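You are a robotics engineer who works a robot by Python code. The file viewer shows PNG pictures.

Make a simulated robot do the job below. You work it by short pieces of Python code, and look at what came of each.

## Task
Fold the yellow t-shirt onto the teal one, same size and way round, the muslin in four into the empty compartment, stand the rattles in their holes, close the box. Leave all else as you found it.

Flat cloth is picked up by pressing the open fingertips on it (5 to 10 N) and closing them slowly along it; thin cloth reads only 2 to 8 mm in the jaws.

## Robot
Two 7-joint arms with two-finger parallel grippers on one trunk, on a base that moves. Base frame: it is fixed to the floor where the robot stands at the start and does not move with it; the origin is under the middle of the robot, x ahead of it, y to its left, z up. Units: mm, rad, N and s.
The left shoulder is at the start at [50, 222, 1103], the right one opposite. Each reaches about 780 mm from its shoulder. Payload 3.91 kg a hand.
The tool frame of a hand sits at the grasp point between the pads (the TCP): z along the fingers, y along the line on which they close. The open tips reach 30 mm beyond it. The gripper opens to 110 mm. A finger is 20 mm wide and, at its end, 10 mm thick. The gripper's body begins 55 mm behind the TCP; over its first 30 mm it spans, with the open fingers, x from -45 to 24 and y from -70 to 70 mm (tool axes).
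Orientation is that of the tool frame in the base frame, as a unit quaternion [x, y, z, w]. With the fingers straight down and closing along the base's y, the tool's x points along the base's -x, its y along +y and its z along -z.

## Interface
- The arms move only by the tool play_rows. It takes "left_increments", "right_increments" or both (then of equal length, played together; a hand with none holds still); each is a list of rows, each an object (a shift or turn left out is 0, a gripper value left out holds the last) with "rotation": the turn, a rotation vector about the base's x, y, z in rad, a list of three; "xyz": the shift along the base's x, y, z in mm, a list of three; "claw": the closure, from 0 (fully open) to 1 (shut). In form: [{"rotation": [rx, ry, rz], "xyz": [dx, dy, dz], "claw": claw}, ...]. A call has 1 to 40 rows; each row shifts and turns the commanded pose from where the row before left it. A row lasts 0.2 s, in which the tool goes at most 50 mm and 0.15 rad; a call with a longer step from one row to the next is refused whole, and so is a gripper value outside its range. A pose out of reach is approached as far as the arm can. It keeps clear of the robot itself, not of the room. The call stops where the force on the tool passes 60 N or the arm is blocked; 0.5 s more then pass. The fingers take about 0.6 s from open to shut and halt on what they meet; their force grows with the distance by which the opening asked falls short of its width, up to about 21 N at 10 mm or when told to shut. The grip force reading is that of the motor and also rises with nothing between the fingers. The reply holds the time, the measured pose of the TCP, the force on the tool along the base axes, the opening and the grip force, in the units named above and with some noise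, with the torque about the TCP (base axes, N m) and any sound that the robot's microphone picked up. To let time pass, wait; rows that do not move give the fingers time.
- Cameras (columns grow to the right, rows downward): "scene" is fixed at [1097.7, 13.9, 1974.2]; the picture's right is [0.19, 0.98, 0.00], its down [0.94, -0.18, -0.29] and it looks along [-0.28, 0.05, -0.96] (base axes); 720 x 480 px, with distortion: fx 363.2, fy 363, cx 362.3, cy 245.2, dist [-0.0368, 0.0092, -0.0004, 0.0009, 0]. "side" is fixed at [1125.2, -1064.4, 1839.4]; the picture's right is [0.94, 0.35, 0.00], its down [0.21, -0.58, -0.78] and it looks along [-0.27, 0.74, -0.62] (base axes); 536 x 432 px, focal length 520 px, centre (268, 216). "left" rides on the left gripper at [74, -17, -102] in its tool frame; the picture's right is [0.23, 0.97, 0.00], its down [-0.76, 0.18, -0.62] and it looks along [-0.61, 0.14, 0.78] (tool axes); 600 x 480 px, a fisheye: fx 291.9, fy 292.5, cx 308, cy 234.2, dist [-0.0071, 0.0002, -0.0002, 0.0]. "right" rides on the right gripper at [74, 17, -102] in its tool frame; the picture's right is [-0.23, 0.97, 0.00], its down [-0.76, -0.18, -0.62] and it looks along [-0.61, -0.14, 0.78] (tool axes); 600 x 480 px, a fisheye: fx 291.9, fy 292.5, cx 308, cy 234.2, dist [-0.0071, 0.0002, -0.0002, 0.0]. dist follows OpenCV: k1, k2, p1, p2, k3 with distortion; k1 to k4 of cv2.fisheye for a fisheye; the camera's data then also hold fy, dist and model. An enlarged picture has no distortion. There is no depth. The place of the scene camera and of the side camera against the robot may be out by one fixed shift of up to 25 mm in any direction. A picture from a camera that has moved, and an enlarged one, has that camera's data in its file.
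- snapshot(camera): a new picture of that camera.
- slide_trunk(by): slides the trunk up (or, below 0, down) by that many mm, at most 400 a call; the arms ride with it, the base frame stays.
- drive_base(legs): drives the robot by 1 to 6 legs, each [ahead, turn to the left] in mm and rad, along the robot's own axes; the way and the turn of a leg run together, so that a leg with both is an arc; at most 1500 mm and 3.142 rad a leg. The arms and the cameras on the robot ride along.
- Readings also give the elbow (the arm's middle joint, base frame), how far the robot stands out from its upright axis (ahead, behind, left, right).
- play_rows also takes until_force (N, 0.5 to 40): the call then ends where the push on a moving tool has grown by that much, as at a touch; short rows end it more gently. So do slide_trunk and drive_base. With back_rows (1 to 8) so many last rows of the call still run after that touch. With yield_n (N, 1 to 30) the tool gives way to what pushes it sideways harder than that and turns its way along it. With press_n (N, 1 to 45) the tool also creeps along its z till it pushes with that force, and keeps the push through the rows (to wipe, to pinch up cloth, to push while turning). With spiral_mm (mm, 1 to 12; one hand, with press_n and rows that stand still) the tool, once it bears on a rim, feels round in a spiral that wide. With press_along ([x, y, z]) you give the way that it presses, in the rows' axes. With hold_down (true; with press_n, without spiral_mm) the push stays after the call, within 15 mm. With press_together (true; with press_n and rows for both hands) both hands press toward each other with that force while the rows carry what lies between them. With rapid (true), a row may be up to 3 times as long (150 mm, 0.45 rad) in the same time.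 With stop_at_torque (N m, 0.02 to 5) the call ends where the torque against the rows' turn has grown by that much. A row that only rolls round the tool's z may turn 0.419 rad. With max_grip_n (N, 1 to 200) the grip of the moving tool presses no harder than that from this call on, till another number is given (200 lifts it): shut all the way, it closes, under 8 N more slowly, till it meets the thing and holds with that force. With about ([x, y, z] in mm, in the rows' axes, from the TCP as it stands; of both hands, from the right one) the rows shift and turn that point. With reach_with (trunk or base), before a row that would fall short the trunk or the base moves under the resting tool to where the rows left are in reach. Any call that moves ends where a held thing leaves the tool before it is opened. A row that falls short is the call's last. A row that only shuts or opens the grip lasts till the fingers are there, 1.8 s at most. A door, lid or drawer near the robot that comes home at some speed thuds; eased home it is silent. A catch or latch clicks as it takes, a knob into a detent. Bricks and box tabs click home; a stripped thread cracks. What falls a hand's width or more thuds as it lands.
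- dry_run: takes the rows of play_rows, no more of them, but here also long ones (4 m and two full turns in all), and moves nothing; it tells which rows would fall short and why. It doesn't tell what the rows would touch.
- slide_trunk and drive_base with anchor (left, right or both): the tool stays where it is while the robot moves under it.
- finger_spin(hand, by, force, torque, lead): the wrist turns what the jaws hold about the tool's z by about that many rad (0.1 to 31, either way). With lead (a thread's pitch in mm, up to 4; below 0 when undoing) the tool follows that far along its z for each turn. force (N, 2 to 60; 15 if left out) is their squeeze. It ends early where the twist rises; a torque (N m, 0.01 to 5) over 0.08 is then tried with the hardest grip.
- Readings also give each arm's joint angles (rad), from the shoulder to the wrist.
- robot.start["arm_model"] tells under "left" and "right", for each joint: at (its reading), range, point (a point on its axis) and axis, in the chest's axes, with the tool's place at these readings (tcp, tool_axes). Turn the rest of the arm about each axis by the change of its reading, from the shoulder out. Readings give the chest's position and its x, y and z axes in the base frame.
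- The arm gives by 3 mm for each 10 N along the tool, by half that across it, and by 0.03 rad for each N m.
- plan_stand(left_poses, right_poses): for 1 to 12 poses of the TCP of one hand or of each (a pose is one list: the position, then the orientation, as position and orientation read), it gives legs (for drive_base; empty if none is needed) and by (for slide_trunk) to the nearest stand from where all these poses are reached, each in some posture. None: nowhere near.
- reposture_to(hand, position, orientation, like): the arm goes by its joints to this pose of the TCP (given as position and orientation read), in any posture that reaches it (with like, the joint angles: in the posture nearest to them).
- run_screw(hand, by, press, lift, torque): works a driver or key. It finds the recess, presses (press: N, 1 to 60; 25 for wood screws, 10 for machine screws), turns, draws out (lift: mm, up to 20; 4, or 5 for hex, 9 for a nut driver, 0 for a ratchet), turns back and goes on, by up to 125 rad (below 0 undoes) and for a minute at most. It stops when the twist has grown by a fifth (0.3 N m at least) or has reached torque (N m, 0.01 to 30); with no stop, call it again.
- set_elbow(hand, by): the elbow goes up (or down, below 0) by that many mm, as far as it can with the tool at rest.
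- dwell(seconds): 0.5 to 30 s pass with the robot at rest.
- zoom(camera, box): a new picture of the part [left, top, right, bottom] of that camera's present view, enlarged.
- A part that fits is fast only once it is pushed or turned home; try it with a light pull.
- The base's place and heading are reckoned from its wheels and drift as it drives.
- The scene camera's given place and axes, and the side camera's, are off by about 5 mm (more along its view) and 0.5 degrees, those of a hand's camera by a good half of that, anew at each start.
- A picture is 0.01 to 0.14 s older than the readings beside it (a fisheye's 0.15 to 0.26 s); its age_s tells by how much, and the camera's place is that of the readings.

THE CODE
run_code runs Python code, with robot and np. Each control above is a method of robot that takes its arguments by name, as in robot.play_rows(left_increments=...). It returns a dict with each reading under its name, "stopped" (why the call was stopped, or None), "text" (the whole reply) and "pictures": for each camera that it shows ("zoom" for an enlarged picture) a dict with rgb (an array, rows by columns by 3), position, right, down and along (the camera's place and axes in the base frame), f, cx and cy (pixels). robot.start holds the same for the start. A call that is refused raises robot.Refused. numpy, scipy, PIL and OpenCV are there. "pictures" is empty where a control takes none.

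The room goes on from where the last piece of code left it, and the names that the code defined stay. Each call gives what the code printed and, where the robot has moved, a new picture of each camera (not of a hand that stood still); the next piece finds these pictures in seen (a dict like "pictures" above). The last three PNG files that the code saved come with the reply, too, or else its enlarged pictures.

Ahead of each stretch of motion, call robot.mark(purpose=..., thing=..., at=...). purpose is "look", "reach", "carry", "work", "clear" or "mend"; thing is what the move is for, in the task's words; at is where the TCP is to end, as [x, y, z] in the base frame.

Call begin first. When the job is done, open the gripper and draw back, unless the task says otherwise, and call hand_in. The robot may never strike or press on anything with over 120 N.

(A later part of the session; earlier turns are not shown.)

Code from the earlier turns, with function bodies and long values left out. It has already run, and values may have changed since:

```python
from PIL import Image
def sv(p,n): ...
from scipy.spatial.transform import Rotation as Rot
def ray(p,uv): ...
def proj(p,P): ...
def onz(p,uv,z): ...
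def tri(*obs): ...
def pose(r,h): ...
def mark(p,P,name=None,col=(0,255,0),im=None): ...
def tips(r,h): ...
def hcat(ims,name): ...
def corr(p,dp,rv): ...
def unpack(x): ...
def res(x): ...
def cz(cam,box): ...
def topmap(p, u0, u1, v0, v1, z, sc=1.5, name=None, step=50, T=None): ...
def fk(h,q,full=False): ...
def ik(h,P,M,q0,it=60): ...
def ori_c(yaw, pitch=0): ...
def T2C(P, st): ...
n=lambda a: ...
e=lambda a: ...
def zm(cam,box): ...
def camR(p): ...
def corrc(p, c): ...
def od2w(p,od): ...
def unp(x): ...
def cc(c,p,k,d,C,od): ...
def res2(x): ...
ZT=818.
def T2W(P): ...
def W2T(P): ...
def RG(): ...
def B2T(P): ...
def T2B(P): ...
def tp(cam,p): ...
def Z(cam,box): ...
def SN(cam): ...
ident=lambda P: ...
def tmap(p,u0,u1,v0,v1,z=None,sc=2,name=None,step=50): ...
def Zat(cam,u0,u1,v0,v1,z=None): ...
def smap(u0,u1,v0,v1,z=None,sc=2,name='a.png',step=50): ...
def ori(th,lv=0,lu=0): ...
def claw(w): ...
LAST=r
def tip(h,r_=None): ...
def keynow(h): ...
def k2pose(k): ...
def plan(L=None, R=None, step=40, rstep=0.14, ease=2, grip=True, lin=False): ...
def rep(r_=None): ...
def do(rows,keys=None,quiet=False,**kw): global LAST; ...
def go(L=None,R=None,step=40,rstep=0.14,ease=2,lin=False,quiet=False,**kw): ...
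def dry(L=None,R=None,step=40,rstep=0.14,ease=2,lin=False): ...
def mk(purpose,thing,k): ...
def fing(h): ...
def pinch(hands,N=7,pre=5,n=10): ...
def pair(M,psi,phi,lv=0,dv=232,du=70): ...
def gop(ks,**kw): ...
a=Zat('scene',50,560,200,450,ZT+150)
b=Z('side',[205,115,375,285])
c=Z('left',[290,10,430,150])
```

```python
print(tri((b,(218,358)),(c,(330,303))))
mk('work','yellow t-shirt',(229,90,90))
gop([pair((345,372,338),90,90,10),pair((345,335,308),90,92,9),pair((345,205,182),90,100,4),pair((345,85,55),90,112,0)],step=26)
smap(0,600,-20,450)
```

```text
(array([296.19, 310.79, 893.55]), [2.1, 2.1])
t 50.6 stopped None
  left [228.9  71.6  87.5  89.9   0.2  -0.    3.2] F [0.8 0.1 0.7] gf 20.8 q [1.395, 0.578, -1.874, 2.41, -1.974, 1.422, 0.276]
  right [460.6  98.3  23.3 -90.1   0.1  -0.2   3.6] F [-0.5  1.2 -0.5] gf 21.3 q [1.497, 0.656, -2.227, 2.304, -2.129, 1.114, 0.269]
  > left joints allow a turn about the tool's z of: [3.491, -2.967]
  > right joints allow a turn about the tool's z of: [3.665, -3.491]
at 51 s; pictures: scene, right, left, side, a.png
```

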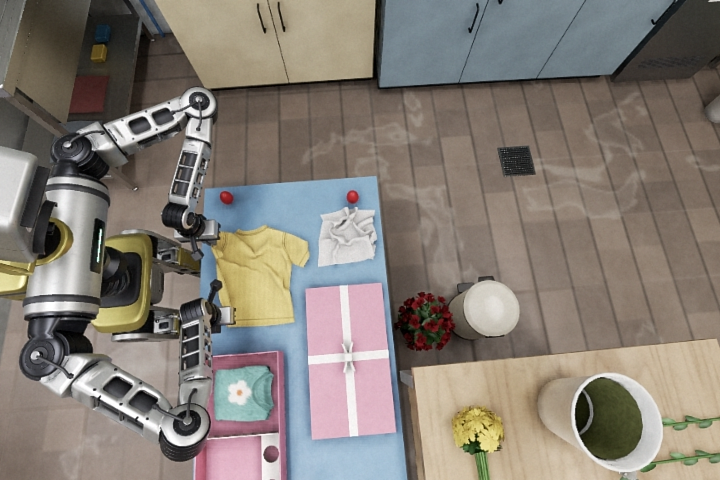

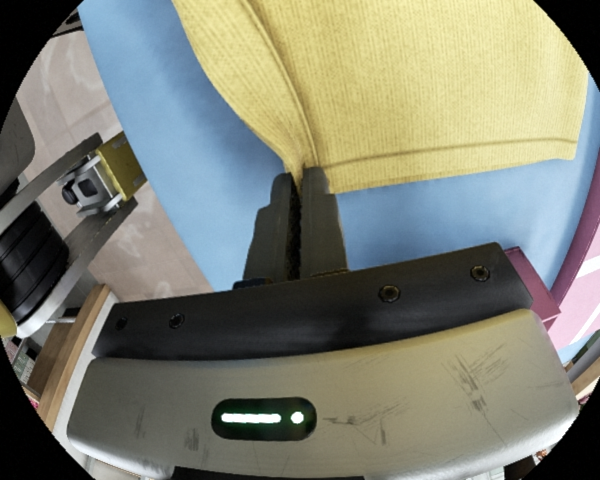

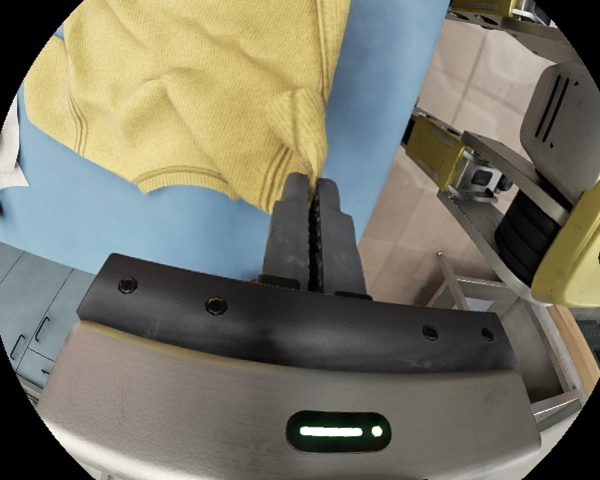

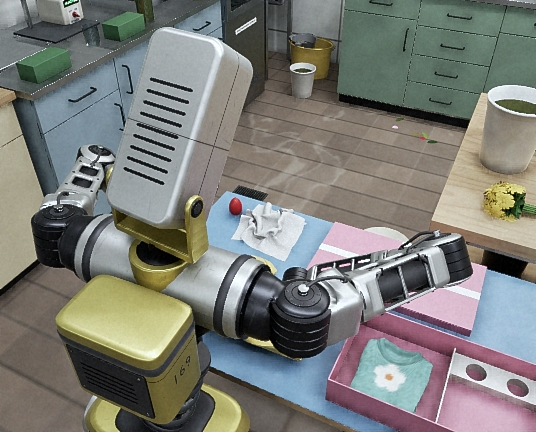

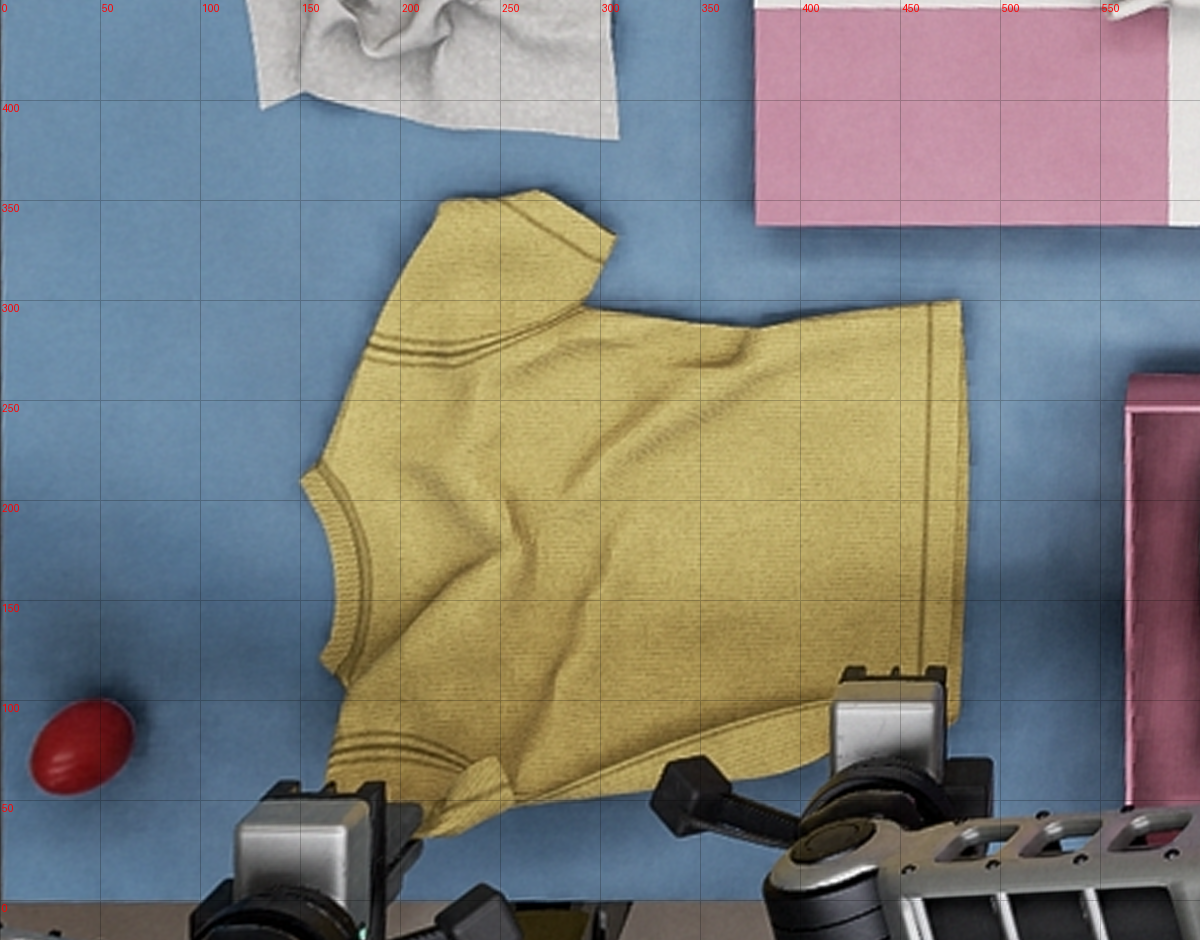

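```python
Lk=[(232,38,52,90,0,0),(240,14,16,90,0,0),(262,-4,12,90,0,0)];Rk=[(464,93,16,-90,0,0),(473,84,12,-90,0,0),(496,66,12,-90,0,0)]
dry(L=Lk,R=Rk,step=20)
```

```text
9 rows: every row is in reach
at 51 s; pictures: scene, side
```

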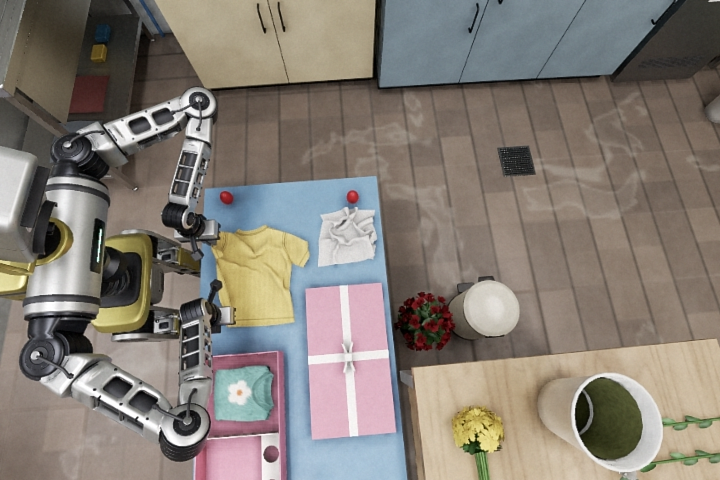

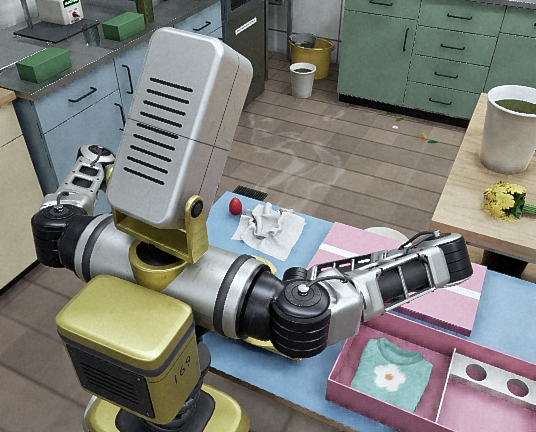

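```python
mk('work','yellow t-shirt',Lk[-1])
go(L=Lk,R=Rk,step=20)
smap(0,600,-20,450)
```

```text
t 52.9 stopped None
  left [262.4  -3.7  12.4  89.9  -0.2   0.1   3.2] F [-0.5  1.9  0.5] gf 21.3 q [1.11, 0.361, -2.047, 2.354, -2.325, 1.473, 0.531]
  right [495.9  66.2  11.6 -90.1   0.1   0.2   3.6] F [-0.2  1.   2.3] gf 21.7 q [1.354, 0.84, -2.206, 2.4, -2.304, 1.192, 0.225]
  > left joints allow a turn about the tool's z of: [0.0, 0.0]
  > right joints allow a turn about the tool's z of: [3.84, -3.491]
at 53 s; pictures: scene, right, left, side, a.png
```

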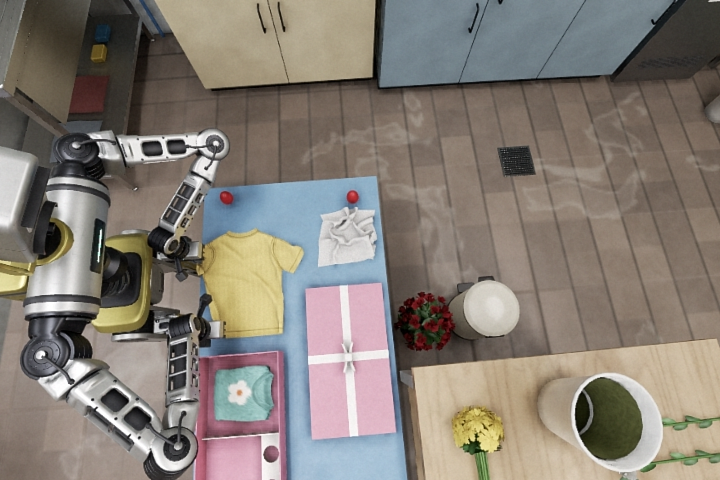

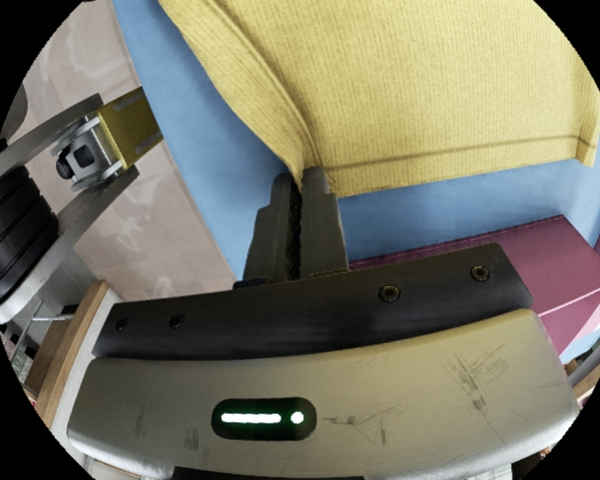

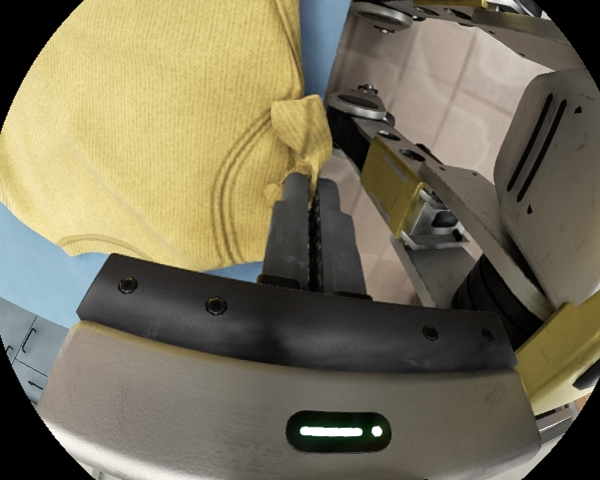

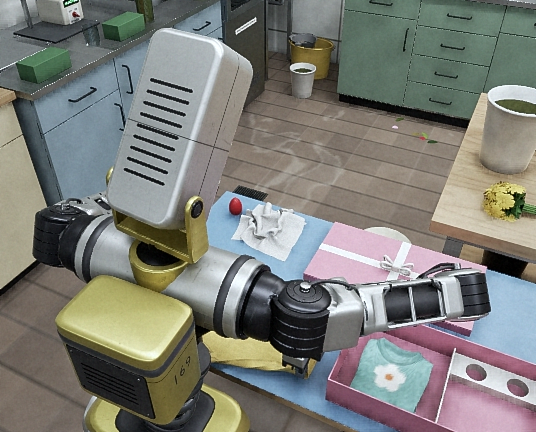

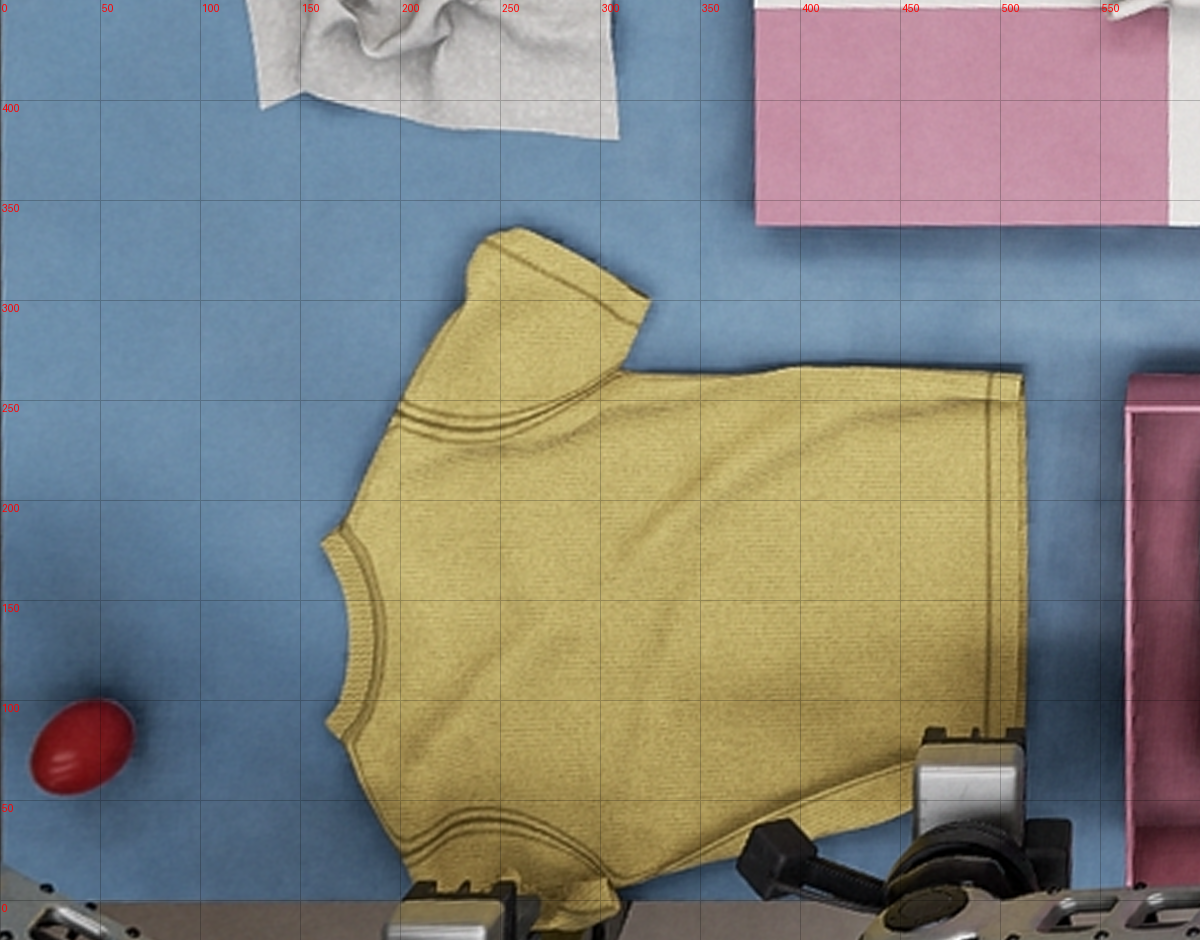

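```python
mk('work','yellow t-shirt',(262,134,12))
go(L=[(262,18,45,90,0,0),(262,62,62,90,0,0),(262,108,46,90,0,0),(262,134,13,90,0,0)],R=[(496,65,14,-90,0,0),(496,65,15,-90,0,0),(496,65,14,-90,0,0),(496,65,11,-90,0,0)],step=20)
smap(100,600,-20,380,sc=2.4)
```

```text
t 55.5 stopped None
  left [261.6 134.   12.7  90.2   0.2  -0.    3.2] F [ 0.6 -0.1  0.7] gf 21.2 q [1.255, 0.449, -1.894, 2.028, -2.049, 1.306, 0.089]
  right [496.4  64.8  11.6 -90.1   0.1   0.3   3.6] F [-0.1  0.9  2.3] gf 21.1 q [1.349, 0.841, -2.206, 2.402, -2.307, 1.196, 0.227]
  > left joints allow a turn about the tool's z of: [3.316, -3.665]
  > right joints allow a turn about the tool's z of: [3.84, -3.491]
at 56 s; pictures: scene, left, side, a.png
```

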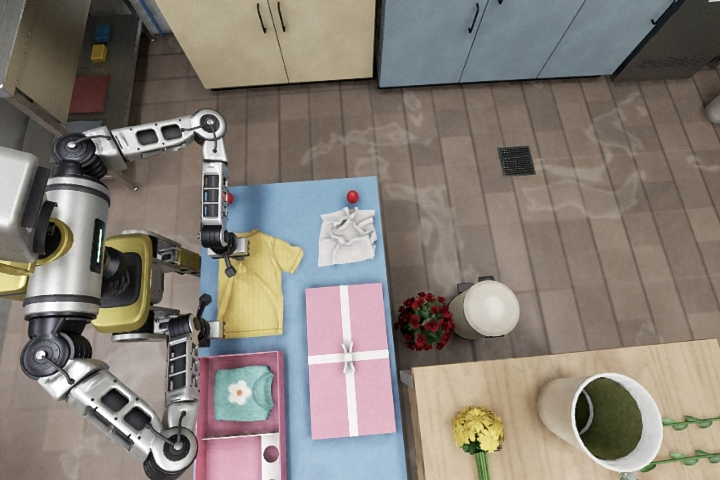

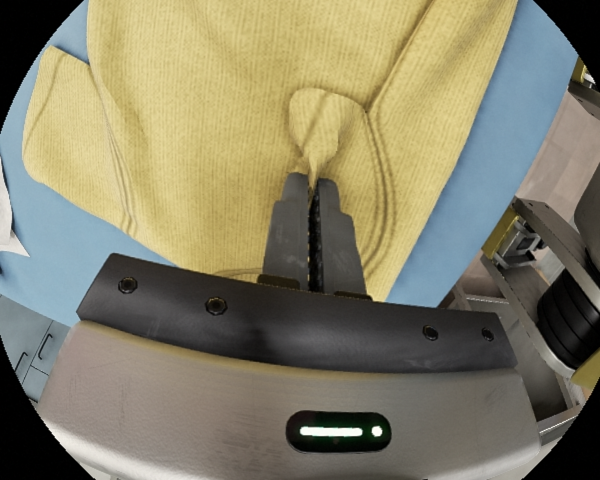

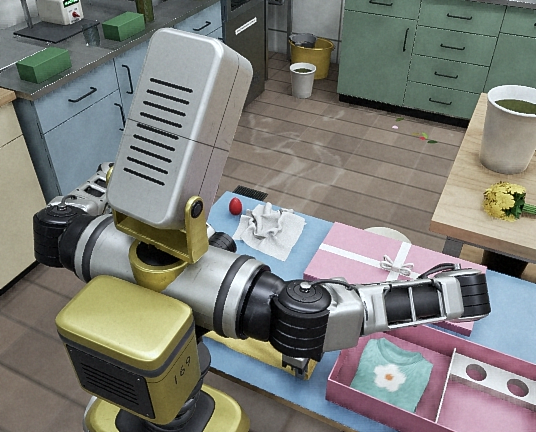

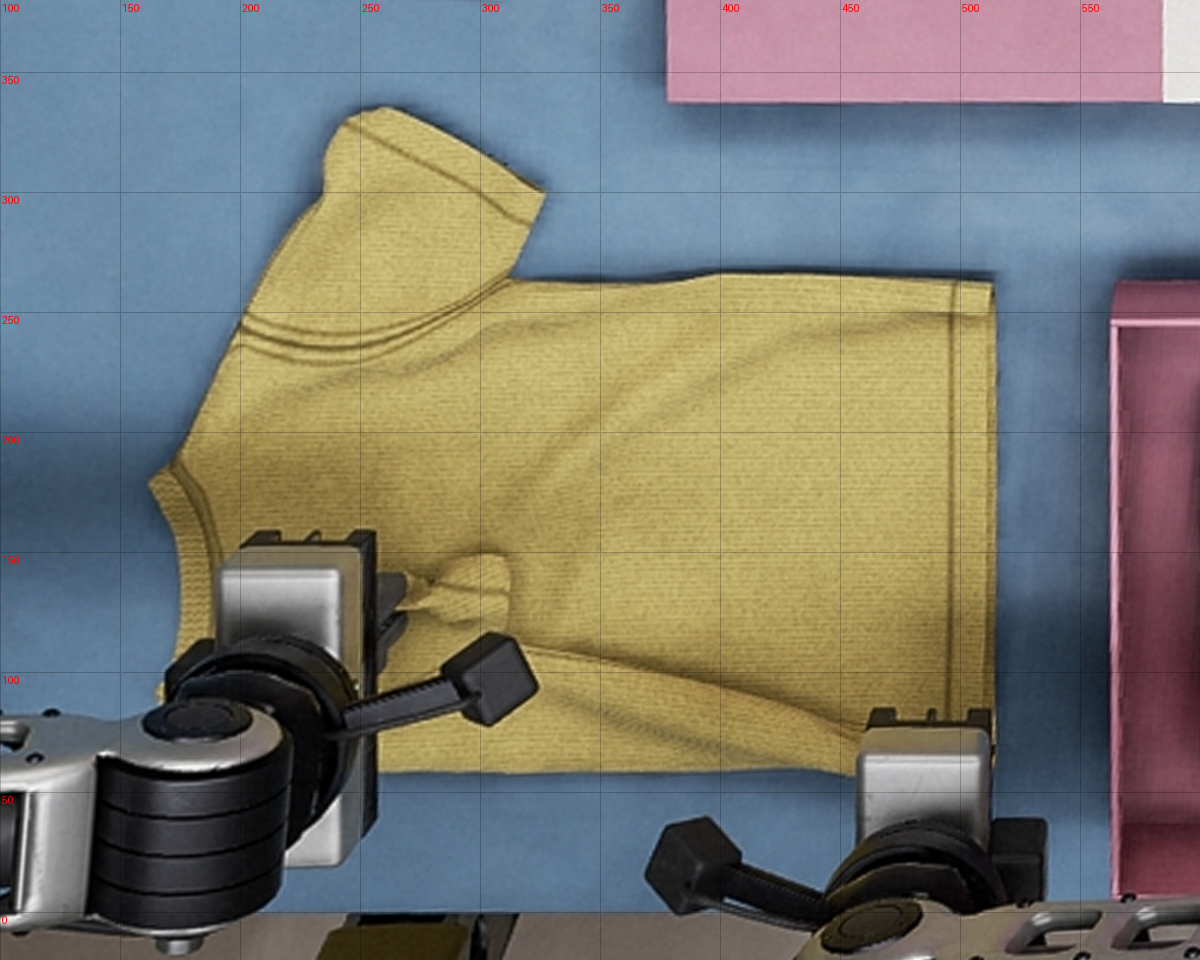

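```python
mk('clear','yellow t-shirt',(262,160,40))
go(L=[(262,156,12,90,0,0,48)],R=[(496,87,11,-90,0,0,48)],step=5,ease=0,quiet=True)
mk('reach','yellow t-shirt',(280,299,0))
go(L=[(263,165,50,90,0,0,48),(275,260,62,90,0,0,40),(280,299,28,90,0,0,34)],R=[(496,96,50,-90,0,0,48),(496,200,62,-90,0,0,40),(495,242,28,-90,0,0,33)],step=35)
smap(100,600,-20,380,sc=2.4)
```

```text
t 59.3 stopped None
  left [279.5 298.8  27.7  89.9   0.   -0.   34.2] F [-0.8 -0.9  1.3] gf 0.2 q [1.318, 0.258, -1.747, 1.368, -1.77, 1.292, -0.449]
  right [495.2 242.5  28.2 -89.8  -0.1  -0.2  33.5] F [-0.4  0.7 -0.2] gf 0.0 q [1.513, 0.73, -2.051, 1.854, -1.772, 1.087, -0.354]
  > left joints allow a turn about the tool's z of: [2.443, -3.491]
  > right joints allow a turn about the tool's z of: [3.316, -2.618]
at 59 s; pictures: scene, right, left, side, a.png
```

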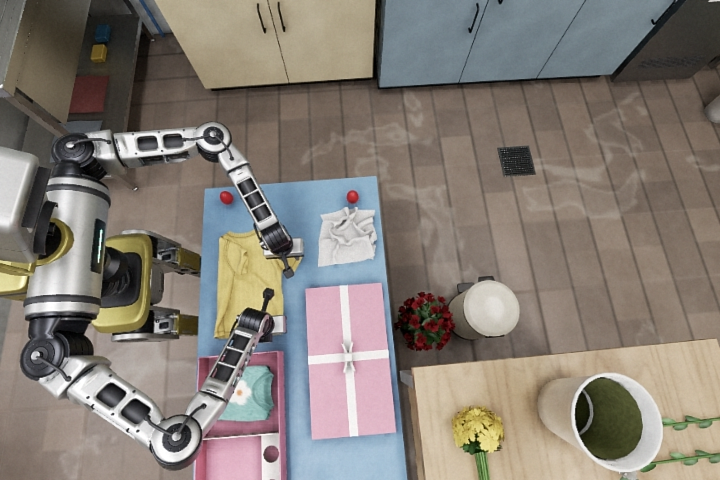

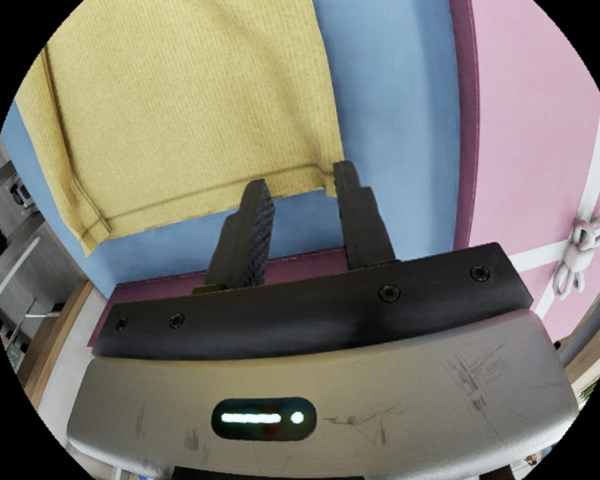

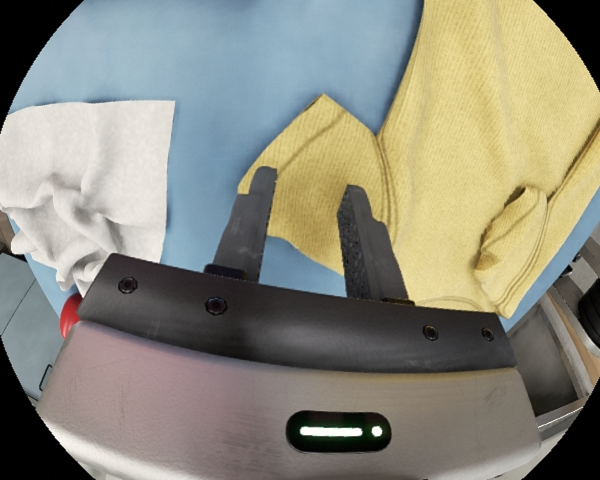

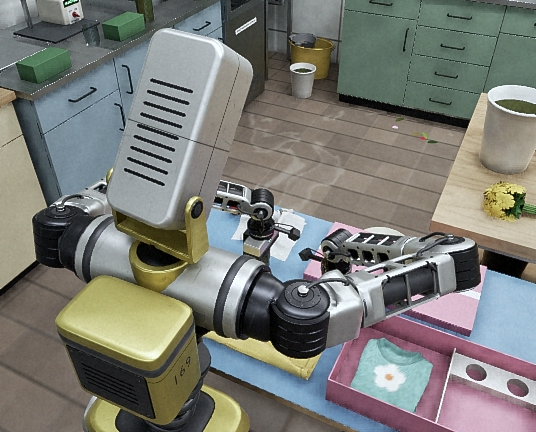

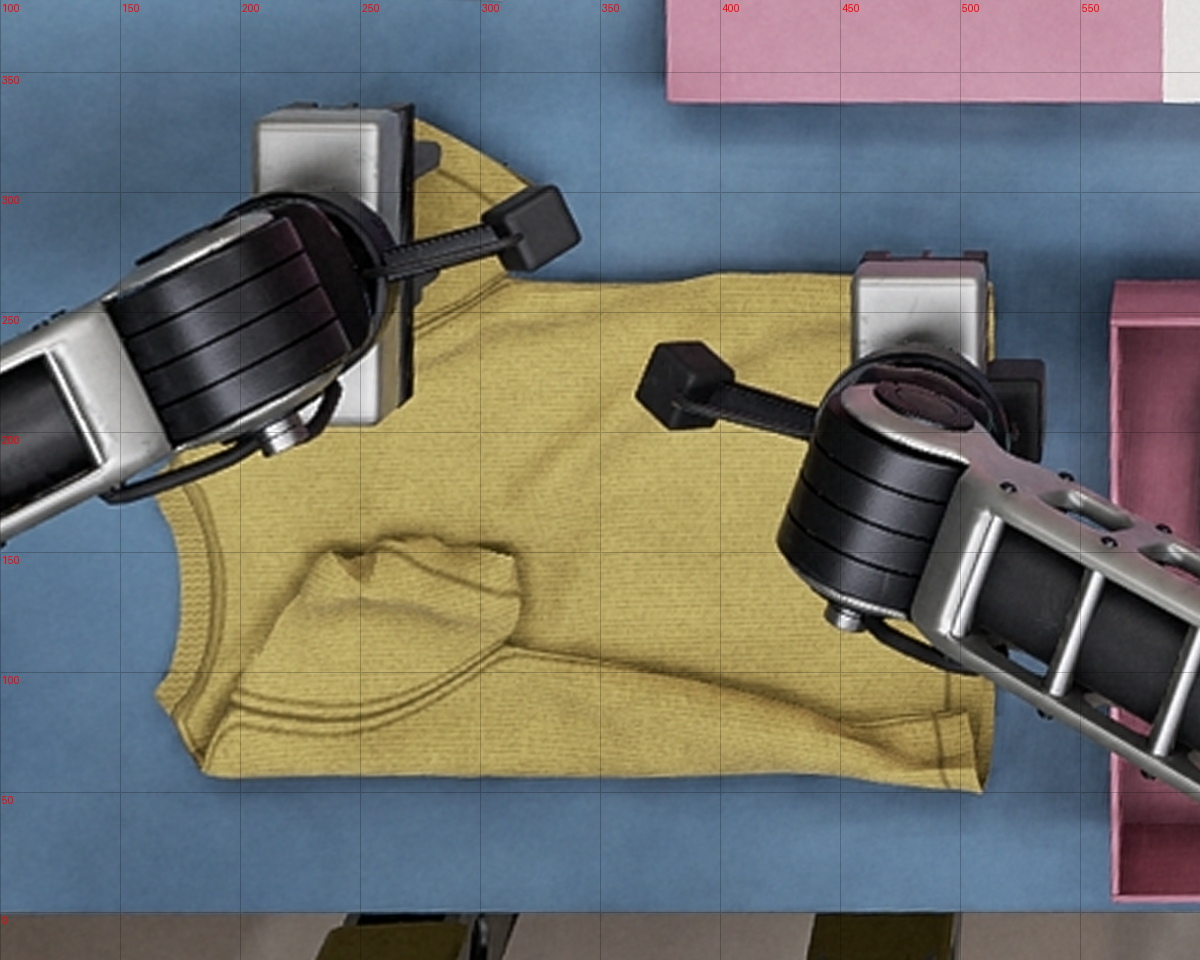

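```python
ra=Z('right',[10,110,170,280]);la=Z('left',[440,150,600,330])
hcat([Image.fromarray(la['rgb']),Image.fromarray(ra['rgb'])],'a.png')
lb=Z('left',[200,70,420,290]);rb=Z('right',[200,70,400,260])
hcat([tmap(lb,200,360,220,380,sc=3.5,step=20),tmap(rb,400,560,160,320,sc=3.5,step=20)],'b.png')
sv(Z('side',[195,320,335,400]),'c.png')
```

```text
at 59 s; pictures: a.png, b.png, c.png
```

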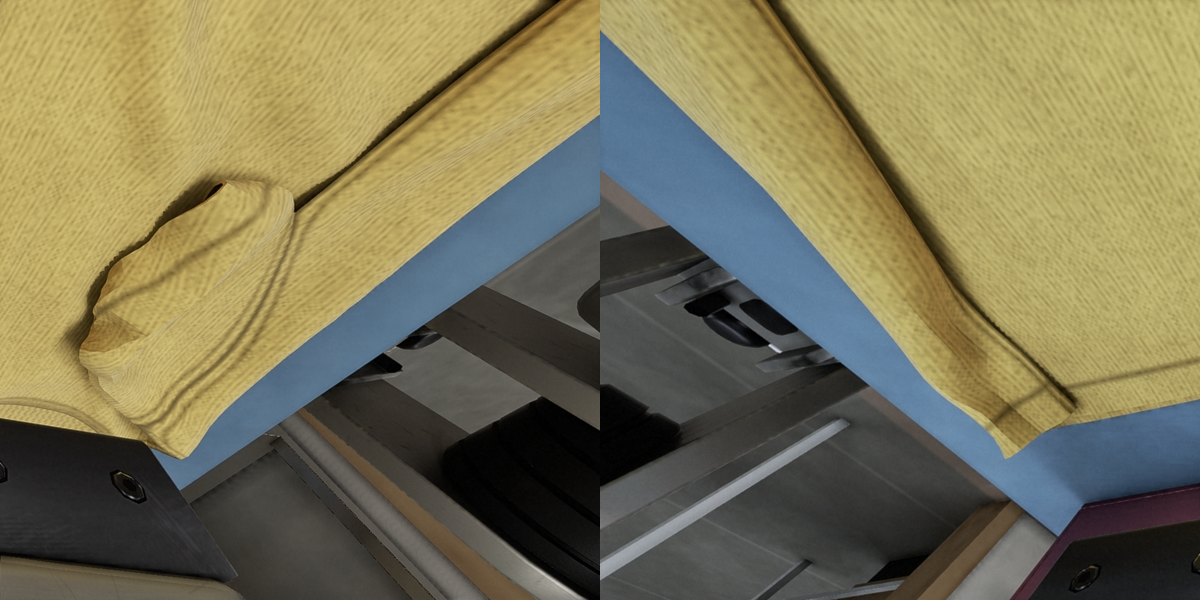

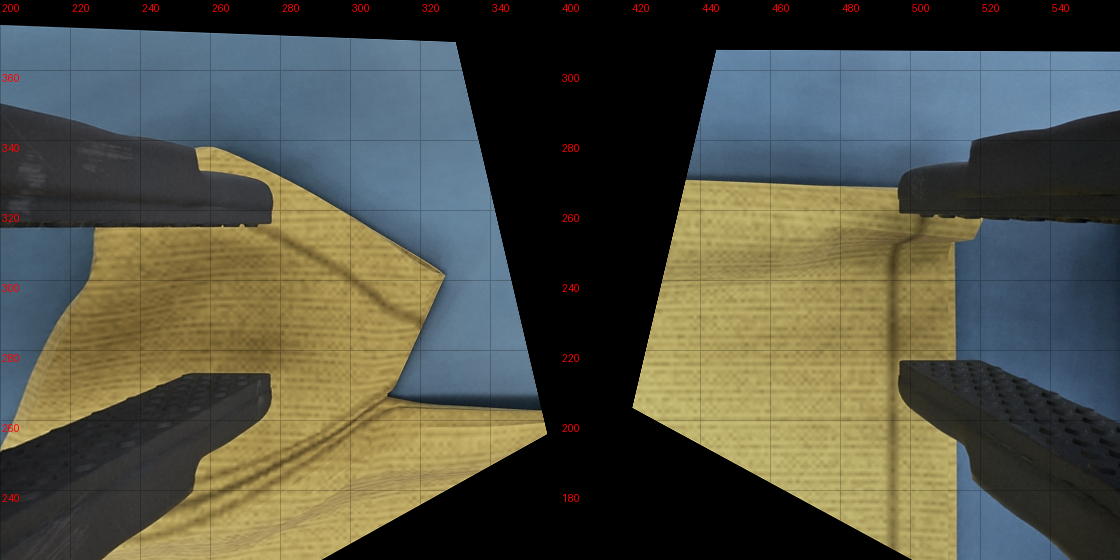

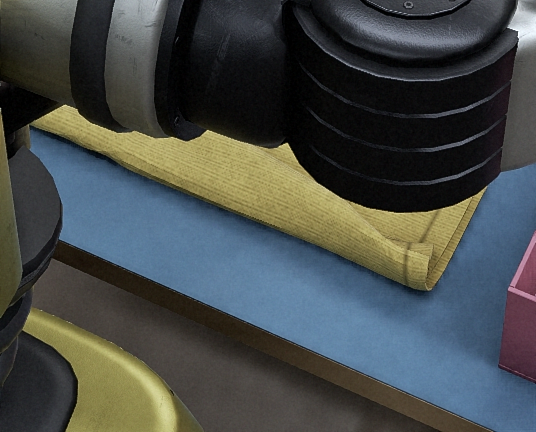

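```python
def pinch(dirs,N=7,pre=4,dw=4.5):
    # dirs: hand -> (du,dv) way toward the finger that is to stay still, or (0,0)
    do({h+'_increments':[{} for _ in range(pre)] for h in dirs},press_n=N,quiet=True)
    print('touch',{h:(tip(h).round(1),LAST[h+'_force']) for h in dirs})
    n=int(min(LAST[h+'_grip_width'] for h in dirs)//dw);rows={}
    for h,d in dirs.items():
        w=LAST[h+'_grip_width'];s=RG().inv().apply([d[0],d[1],0])*(w-4)/2/n
        rows[h+'_increments']=[{'xyz':s.tolist(),'claw':claw(w*(1-(i+1)/n))} for i in range(n)]+[{'claw':1.0}]*2
    return do(rows,press_n=N)
go(L=[(276,299,6,90,0,0)],R=[(495,242,6,-90,0,0)],step=12,ease=1,quiet=True)
pinch({'left':(0,-1),'right':(0,-1)})
def hands(name='a.png',hs=('left','right'),box=[190,70,430,290]):
    hcat([Image.fromarray(Z(h,box)['rgb']) for h in hs],name)
hands()
```

```text
touch {'left': (array([276. , 299.7,   3.9]), [0.2, -0.4, 6.8]), 'right': (array([494.7, 241.3,   3.6]), [0.6, 1.4, 6.2])}
t 63.9 stopped None
  left [276.5 285.5   3.9  89.7   0.4   0.2   3.6] F [1.7 3.2 6.5] gf 21.2 q [1.276, 0.274, -1.775, 1.398, -1.819, 1.244, -0.419]
  right [494.2 229.5   3.7 -89.9   0.8  -0.2   5.4] F [-1.7  4.2  8.1] gf 2.7 q [1.452, 0.724, -2.07, 1.864, -1.866, 1.045, -0.29]
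  > left joints allow a turn about the tool's z of: [2.618, -3.491]
  > right joints allow a turn about the tool's z of: [3.491, -2.793]
at 64 s; pictures: scene, right, left, side, a.png
```

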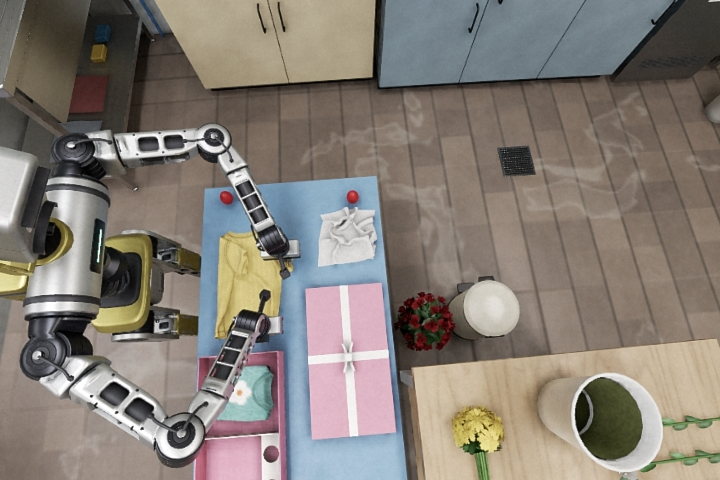

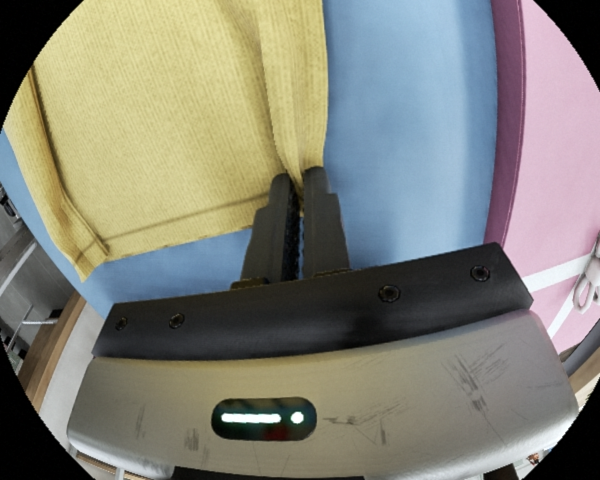

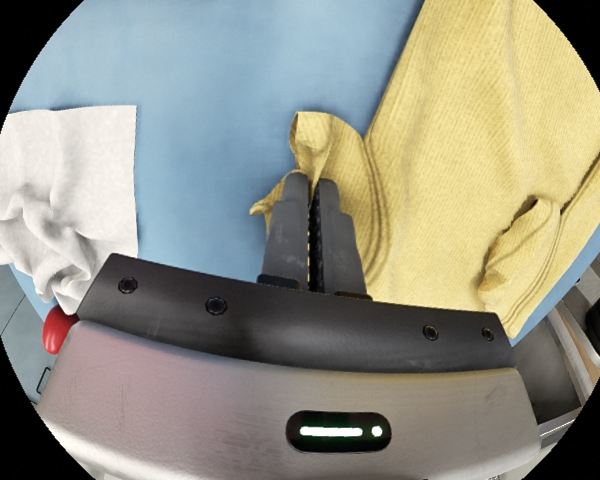

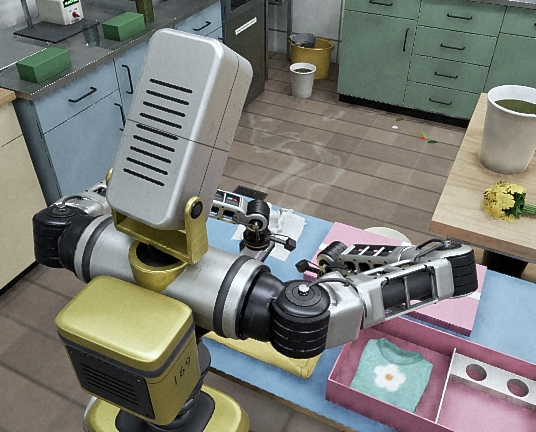

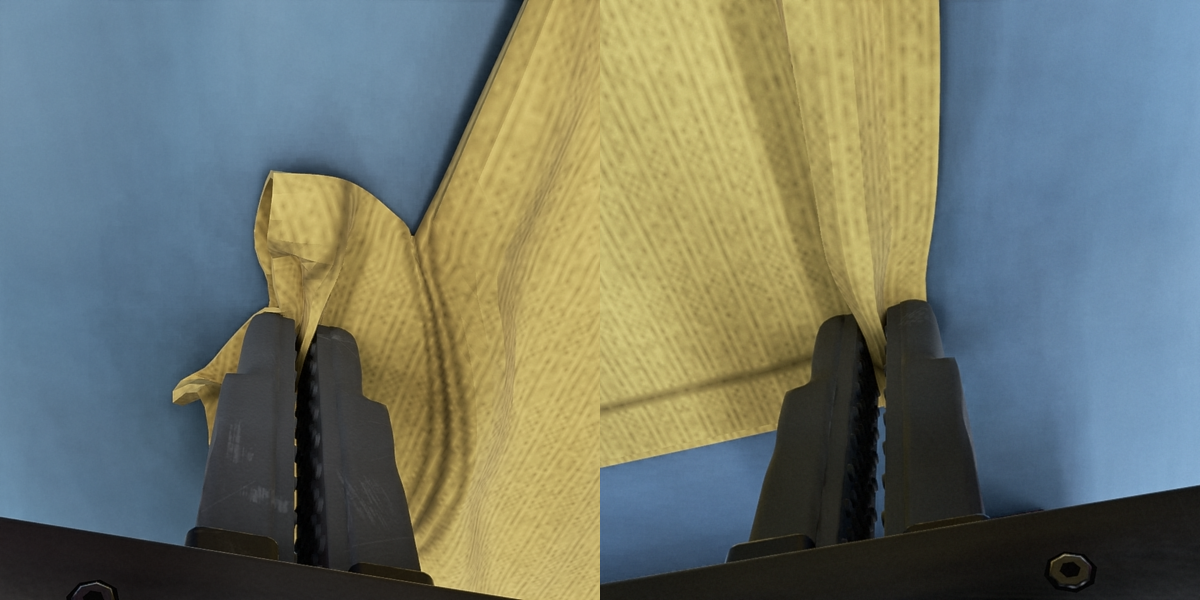

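```python
mk('work','yellow t-shirt',(276,133,22))
go(L=[(276,268,42,90,0,0),(276,212,72,90,0,0),(276,162,58,90,0,0),(276,134,22,90,0,0)],R=[(494,226,15,-90,0,0),(494,212,24,-90,0,0),(494,200,20,-90,0,0),(494,193,12,-90,0,0)],step=20)
smap(100,600,-20,380,sc=2.4)
hands('b.png',box=[100,0,500,300])
```

```text
t 67.1 stopped None
  left [275.8 132.6  18.7  90.3  -0.4  -0.4   3.6] F [2.1 1.9 1.6] gf 21.2 q [1.25, 0.4, -1.861, 2.007, -2.019, 1.344, 0.101]
  right [494.  191.2   9.5 -89.9  -0.7   0.2   5.4] F [ 1.1 -0.1  1.5] gf 2.6 q [1.452, 0.766, -2.082, 2.0, -1.916, 1.086, -0.192]
  > left joints allow a turn about the tool's z of: [3.316, -3.491]
  > right joints allow a turn about the tool's z of: [3.316, -2.793]
at 67 s; pictures: scene, right, left, side, a.png, b.png
```

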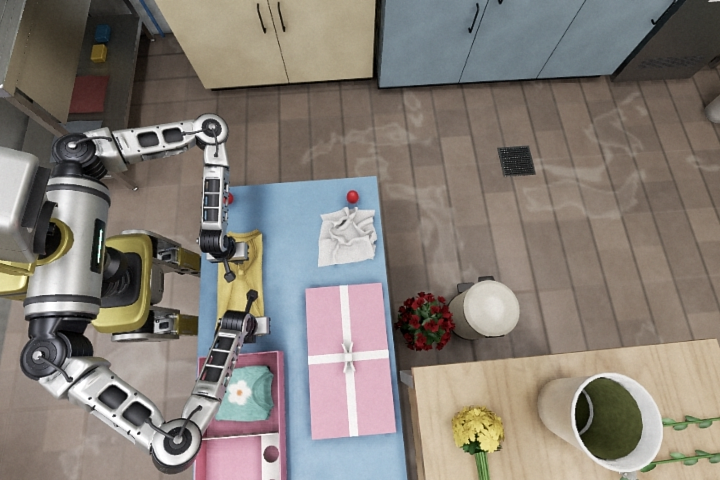

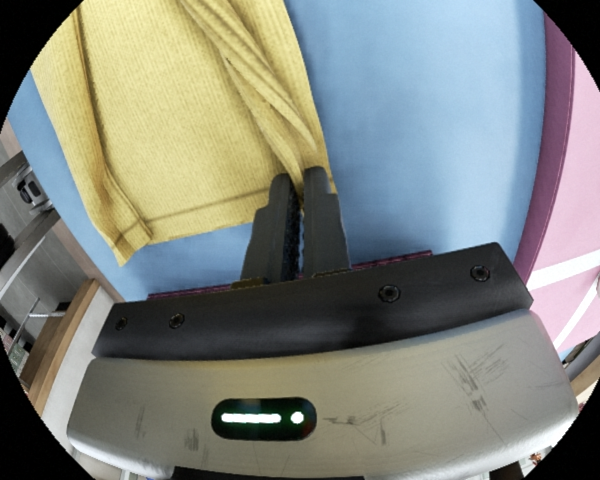

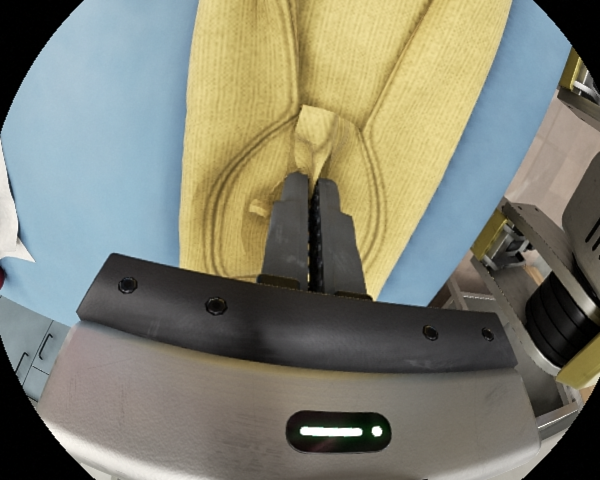

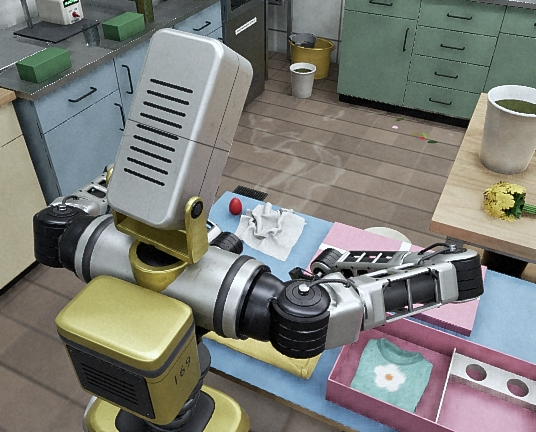

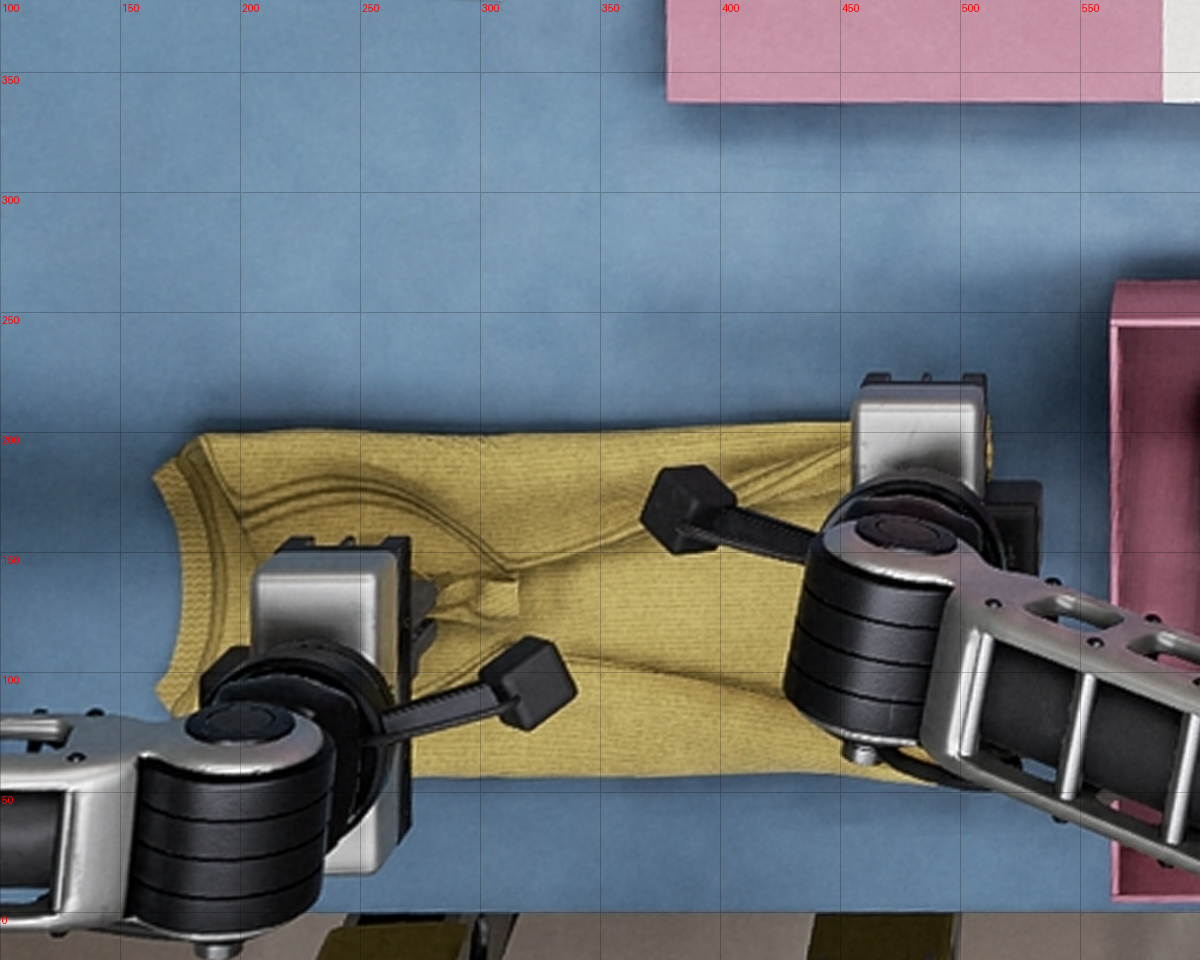

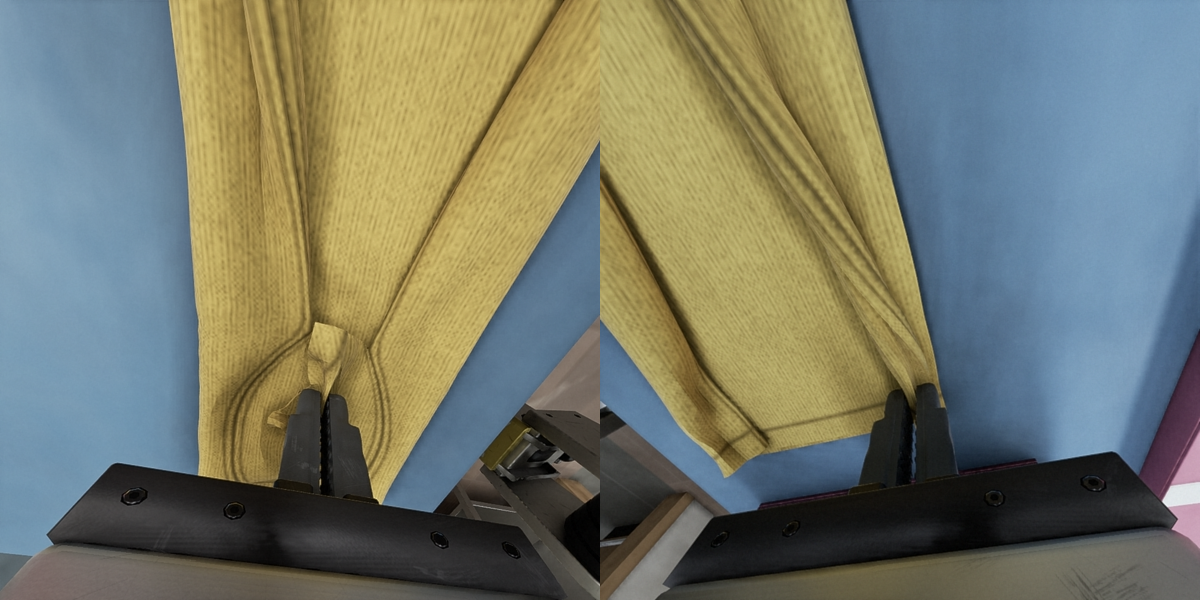

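```python
mk('clear','yellow t-shirt',(276,105,55))
go(L=[(276,120,21,90,0,0,30),(276,104,23,90,0,0,32),(278,100,55,90,0,0,32)],R=[(494,178,12,-90,0,0,30),(494,150,12,-90,0,0,32),(494,140,50,-90,0,0,32)],step=10,ease=0,lin=True)
Lk=[(380,200,75,140,0,0),(497,228,30,180,-8,0),(497,188,8,180,-8,0),(440,188,110,180,-8,0),(335,188,150,180,-8,0),(240,188,110,180,-8,0),(185,188,25,180,-8,0)]
Rk=[(497,70,60,-40,0,0),(497,32,30,0,8,0),(497,72,8,0,8,0),(440,72,110,0,8,0),(335,72,150,0,8,0),(240,72,110,0,8,0),(185,72,25,0,8,0)]
dry(L=Lk,R=Rk,step=40,ease=0)
smap(100,600,-20,380,sc=2.4)
```

```text
t 69.4 stopped None
  left [277.5 100.3  54.6  89.9   0.2   0.2  30.6] F [ 0.3 -0.4 -0.6] gf 0.0 q [1.281, 0.408, -1.829, 2.176, -2.009, 1.426, 0.225]
  right [494.5 139.9  49.6 -89.9  -0.2   0.2  30.2] F [-0.2  1.  -0.6] gf 0.1 q [1.517, 0.852, -2.089, 2.262, -1.974, 1.18, -0.031]
  > left joints allow a turn about the tool's z of: [3.491, -3.142]
  > right joints allow a turn about the tool's z of: [3.142, -3.142]
24 rows: left hand would fall short: row 12 (row 12: the arm would meet the robot's body; short by 11.0 mm and 0.035 rad; another posture of the arm reaches the last pose; with reach_with the robot looks for a place from which the rows are in reach)
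right hand would fall short: row 7, 8, 9, 10, 11 (row 7: joint 4 at its end (1 is at the shoulder); short by 3.0 mm and 0.035 rad; the last pose is in reach with the trunk moved by -300.0 mm; with reach_with the robot looks for a place from which the rows are in reach)
at 69 s; pictures: scene, right, left, side, a.png
```

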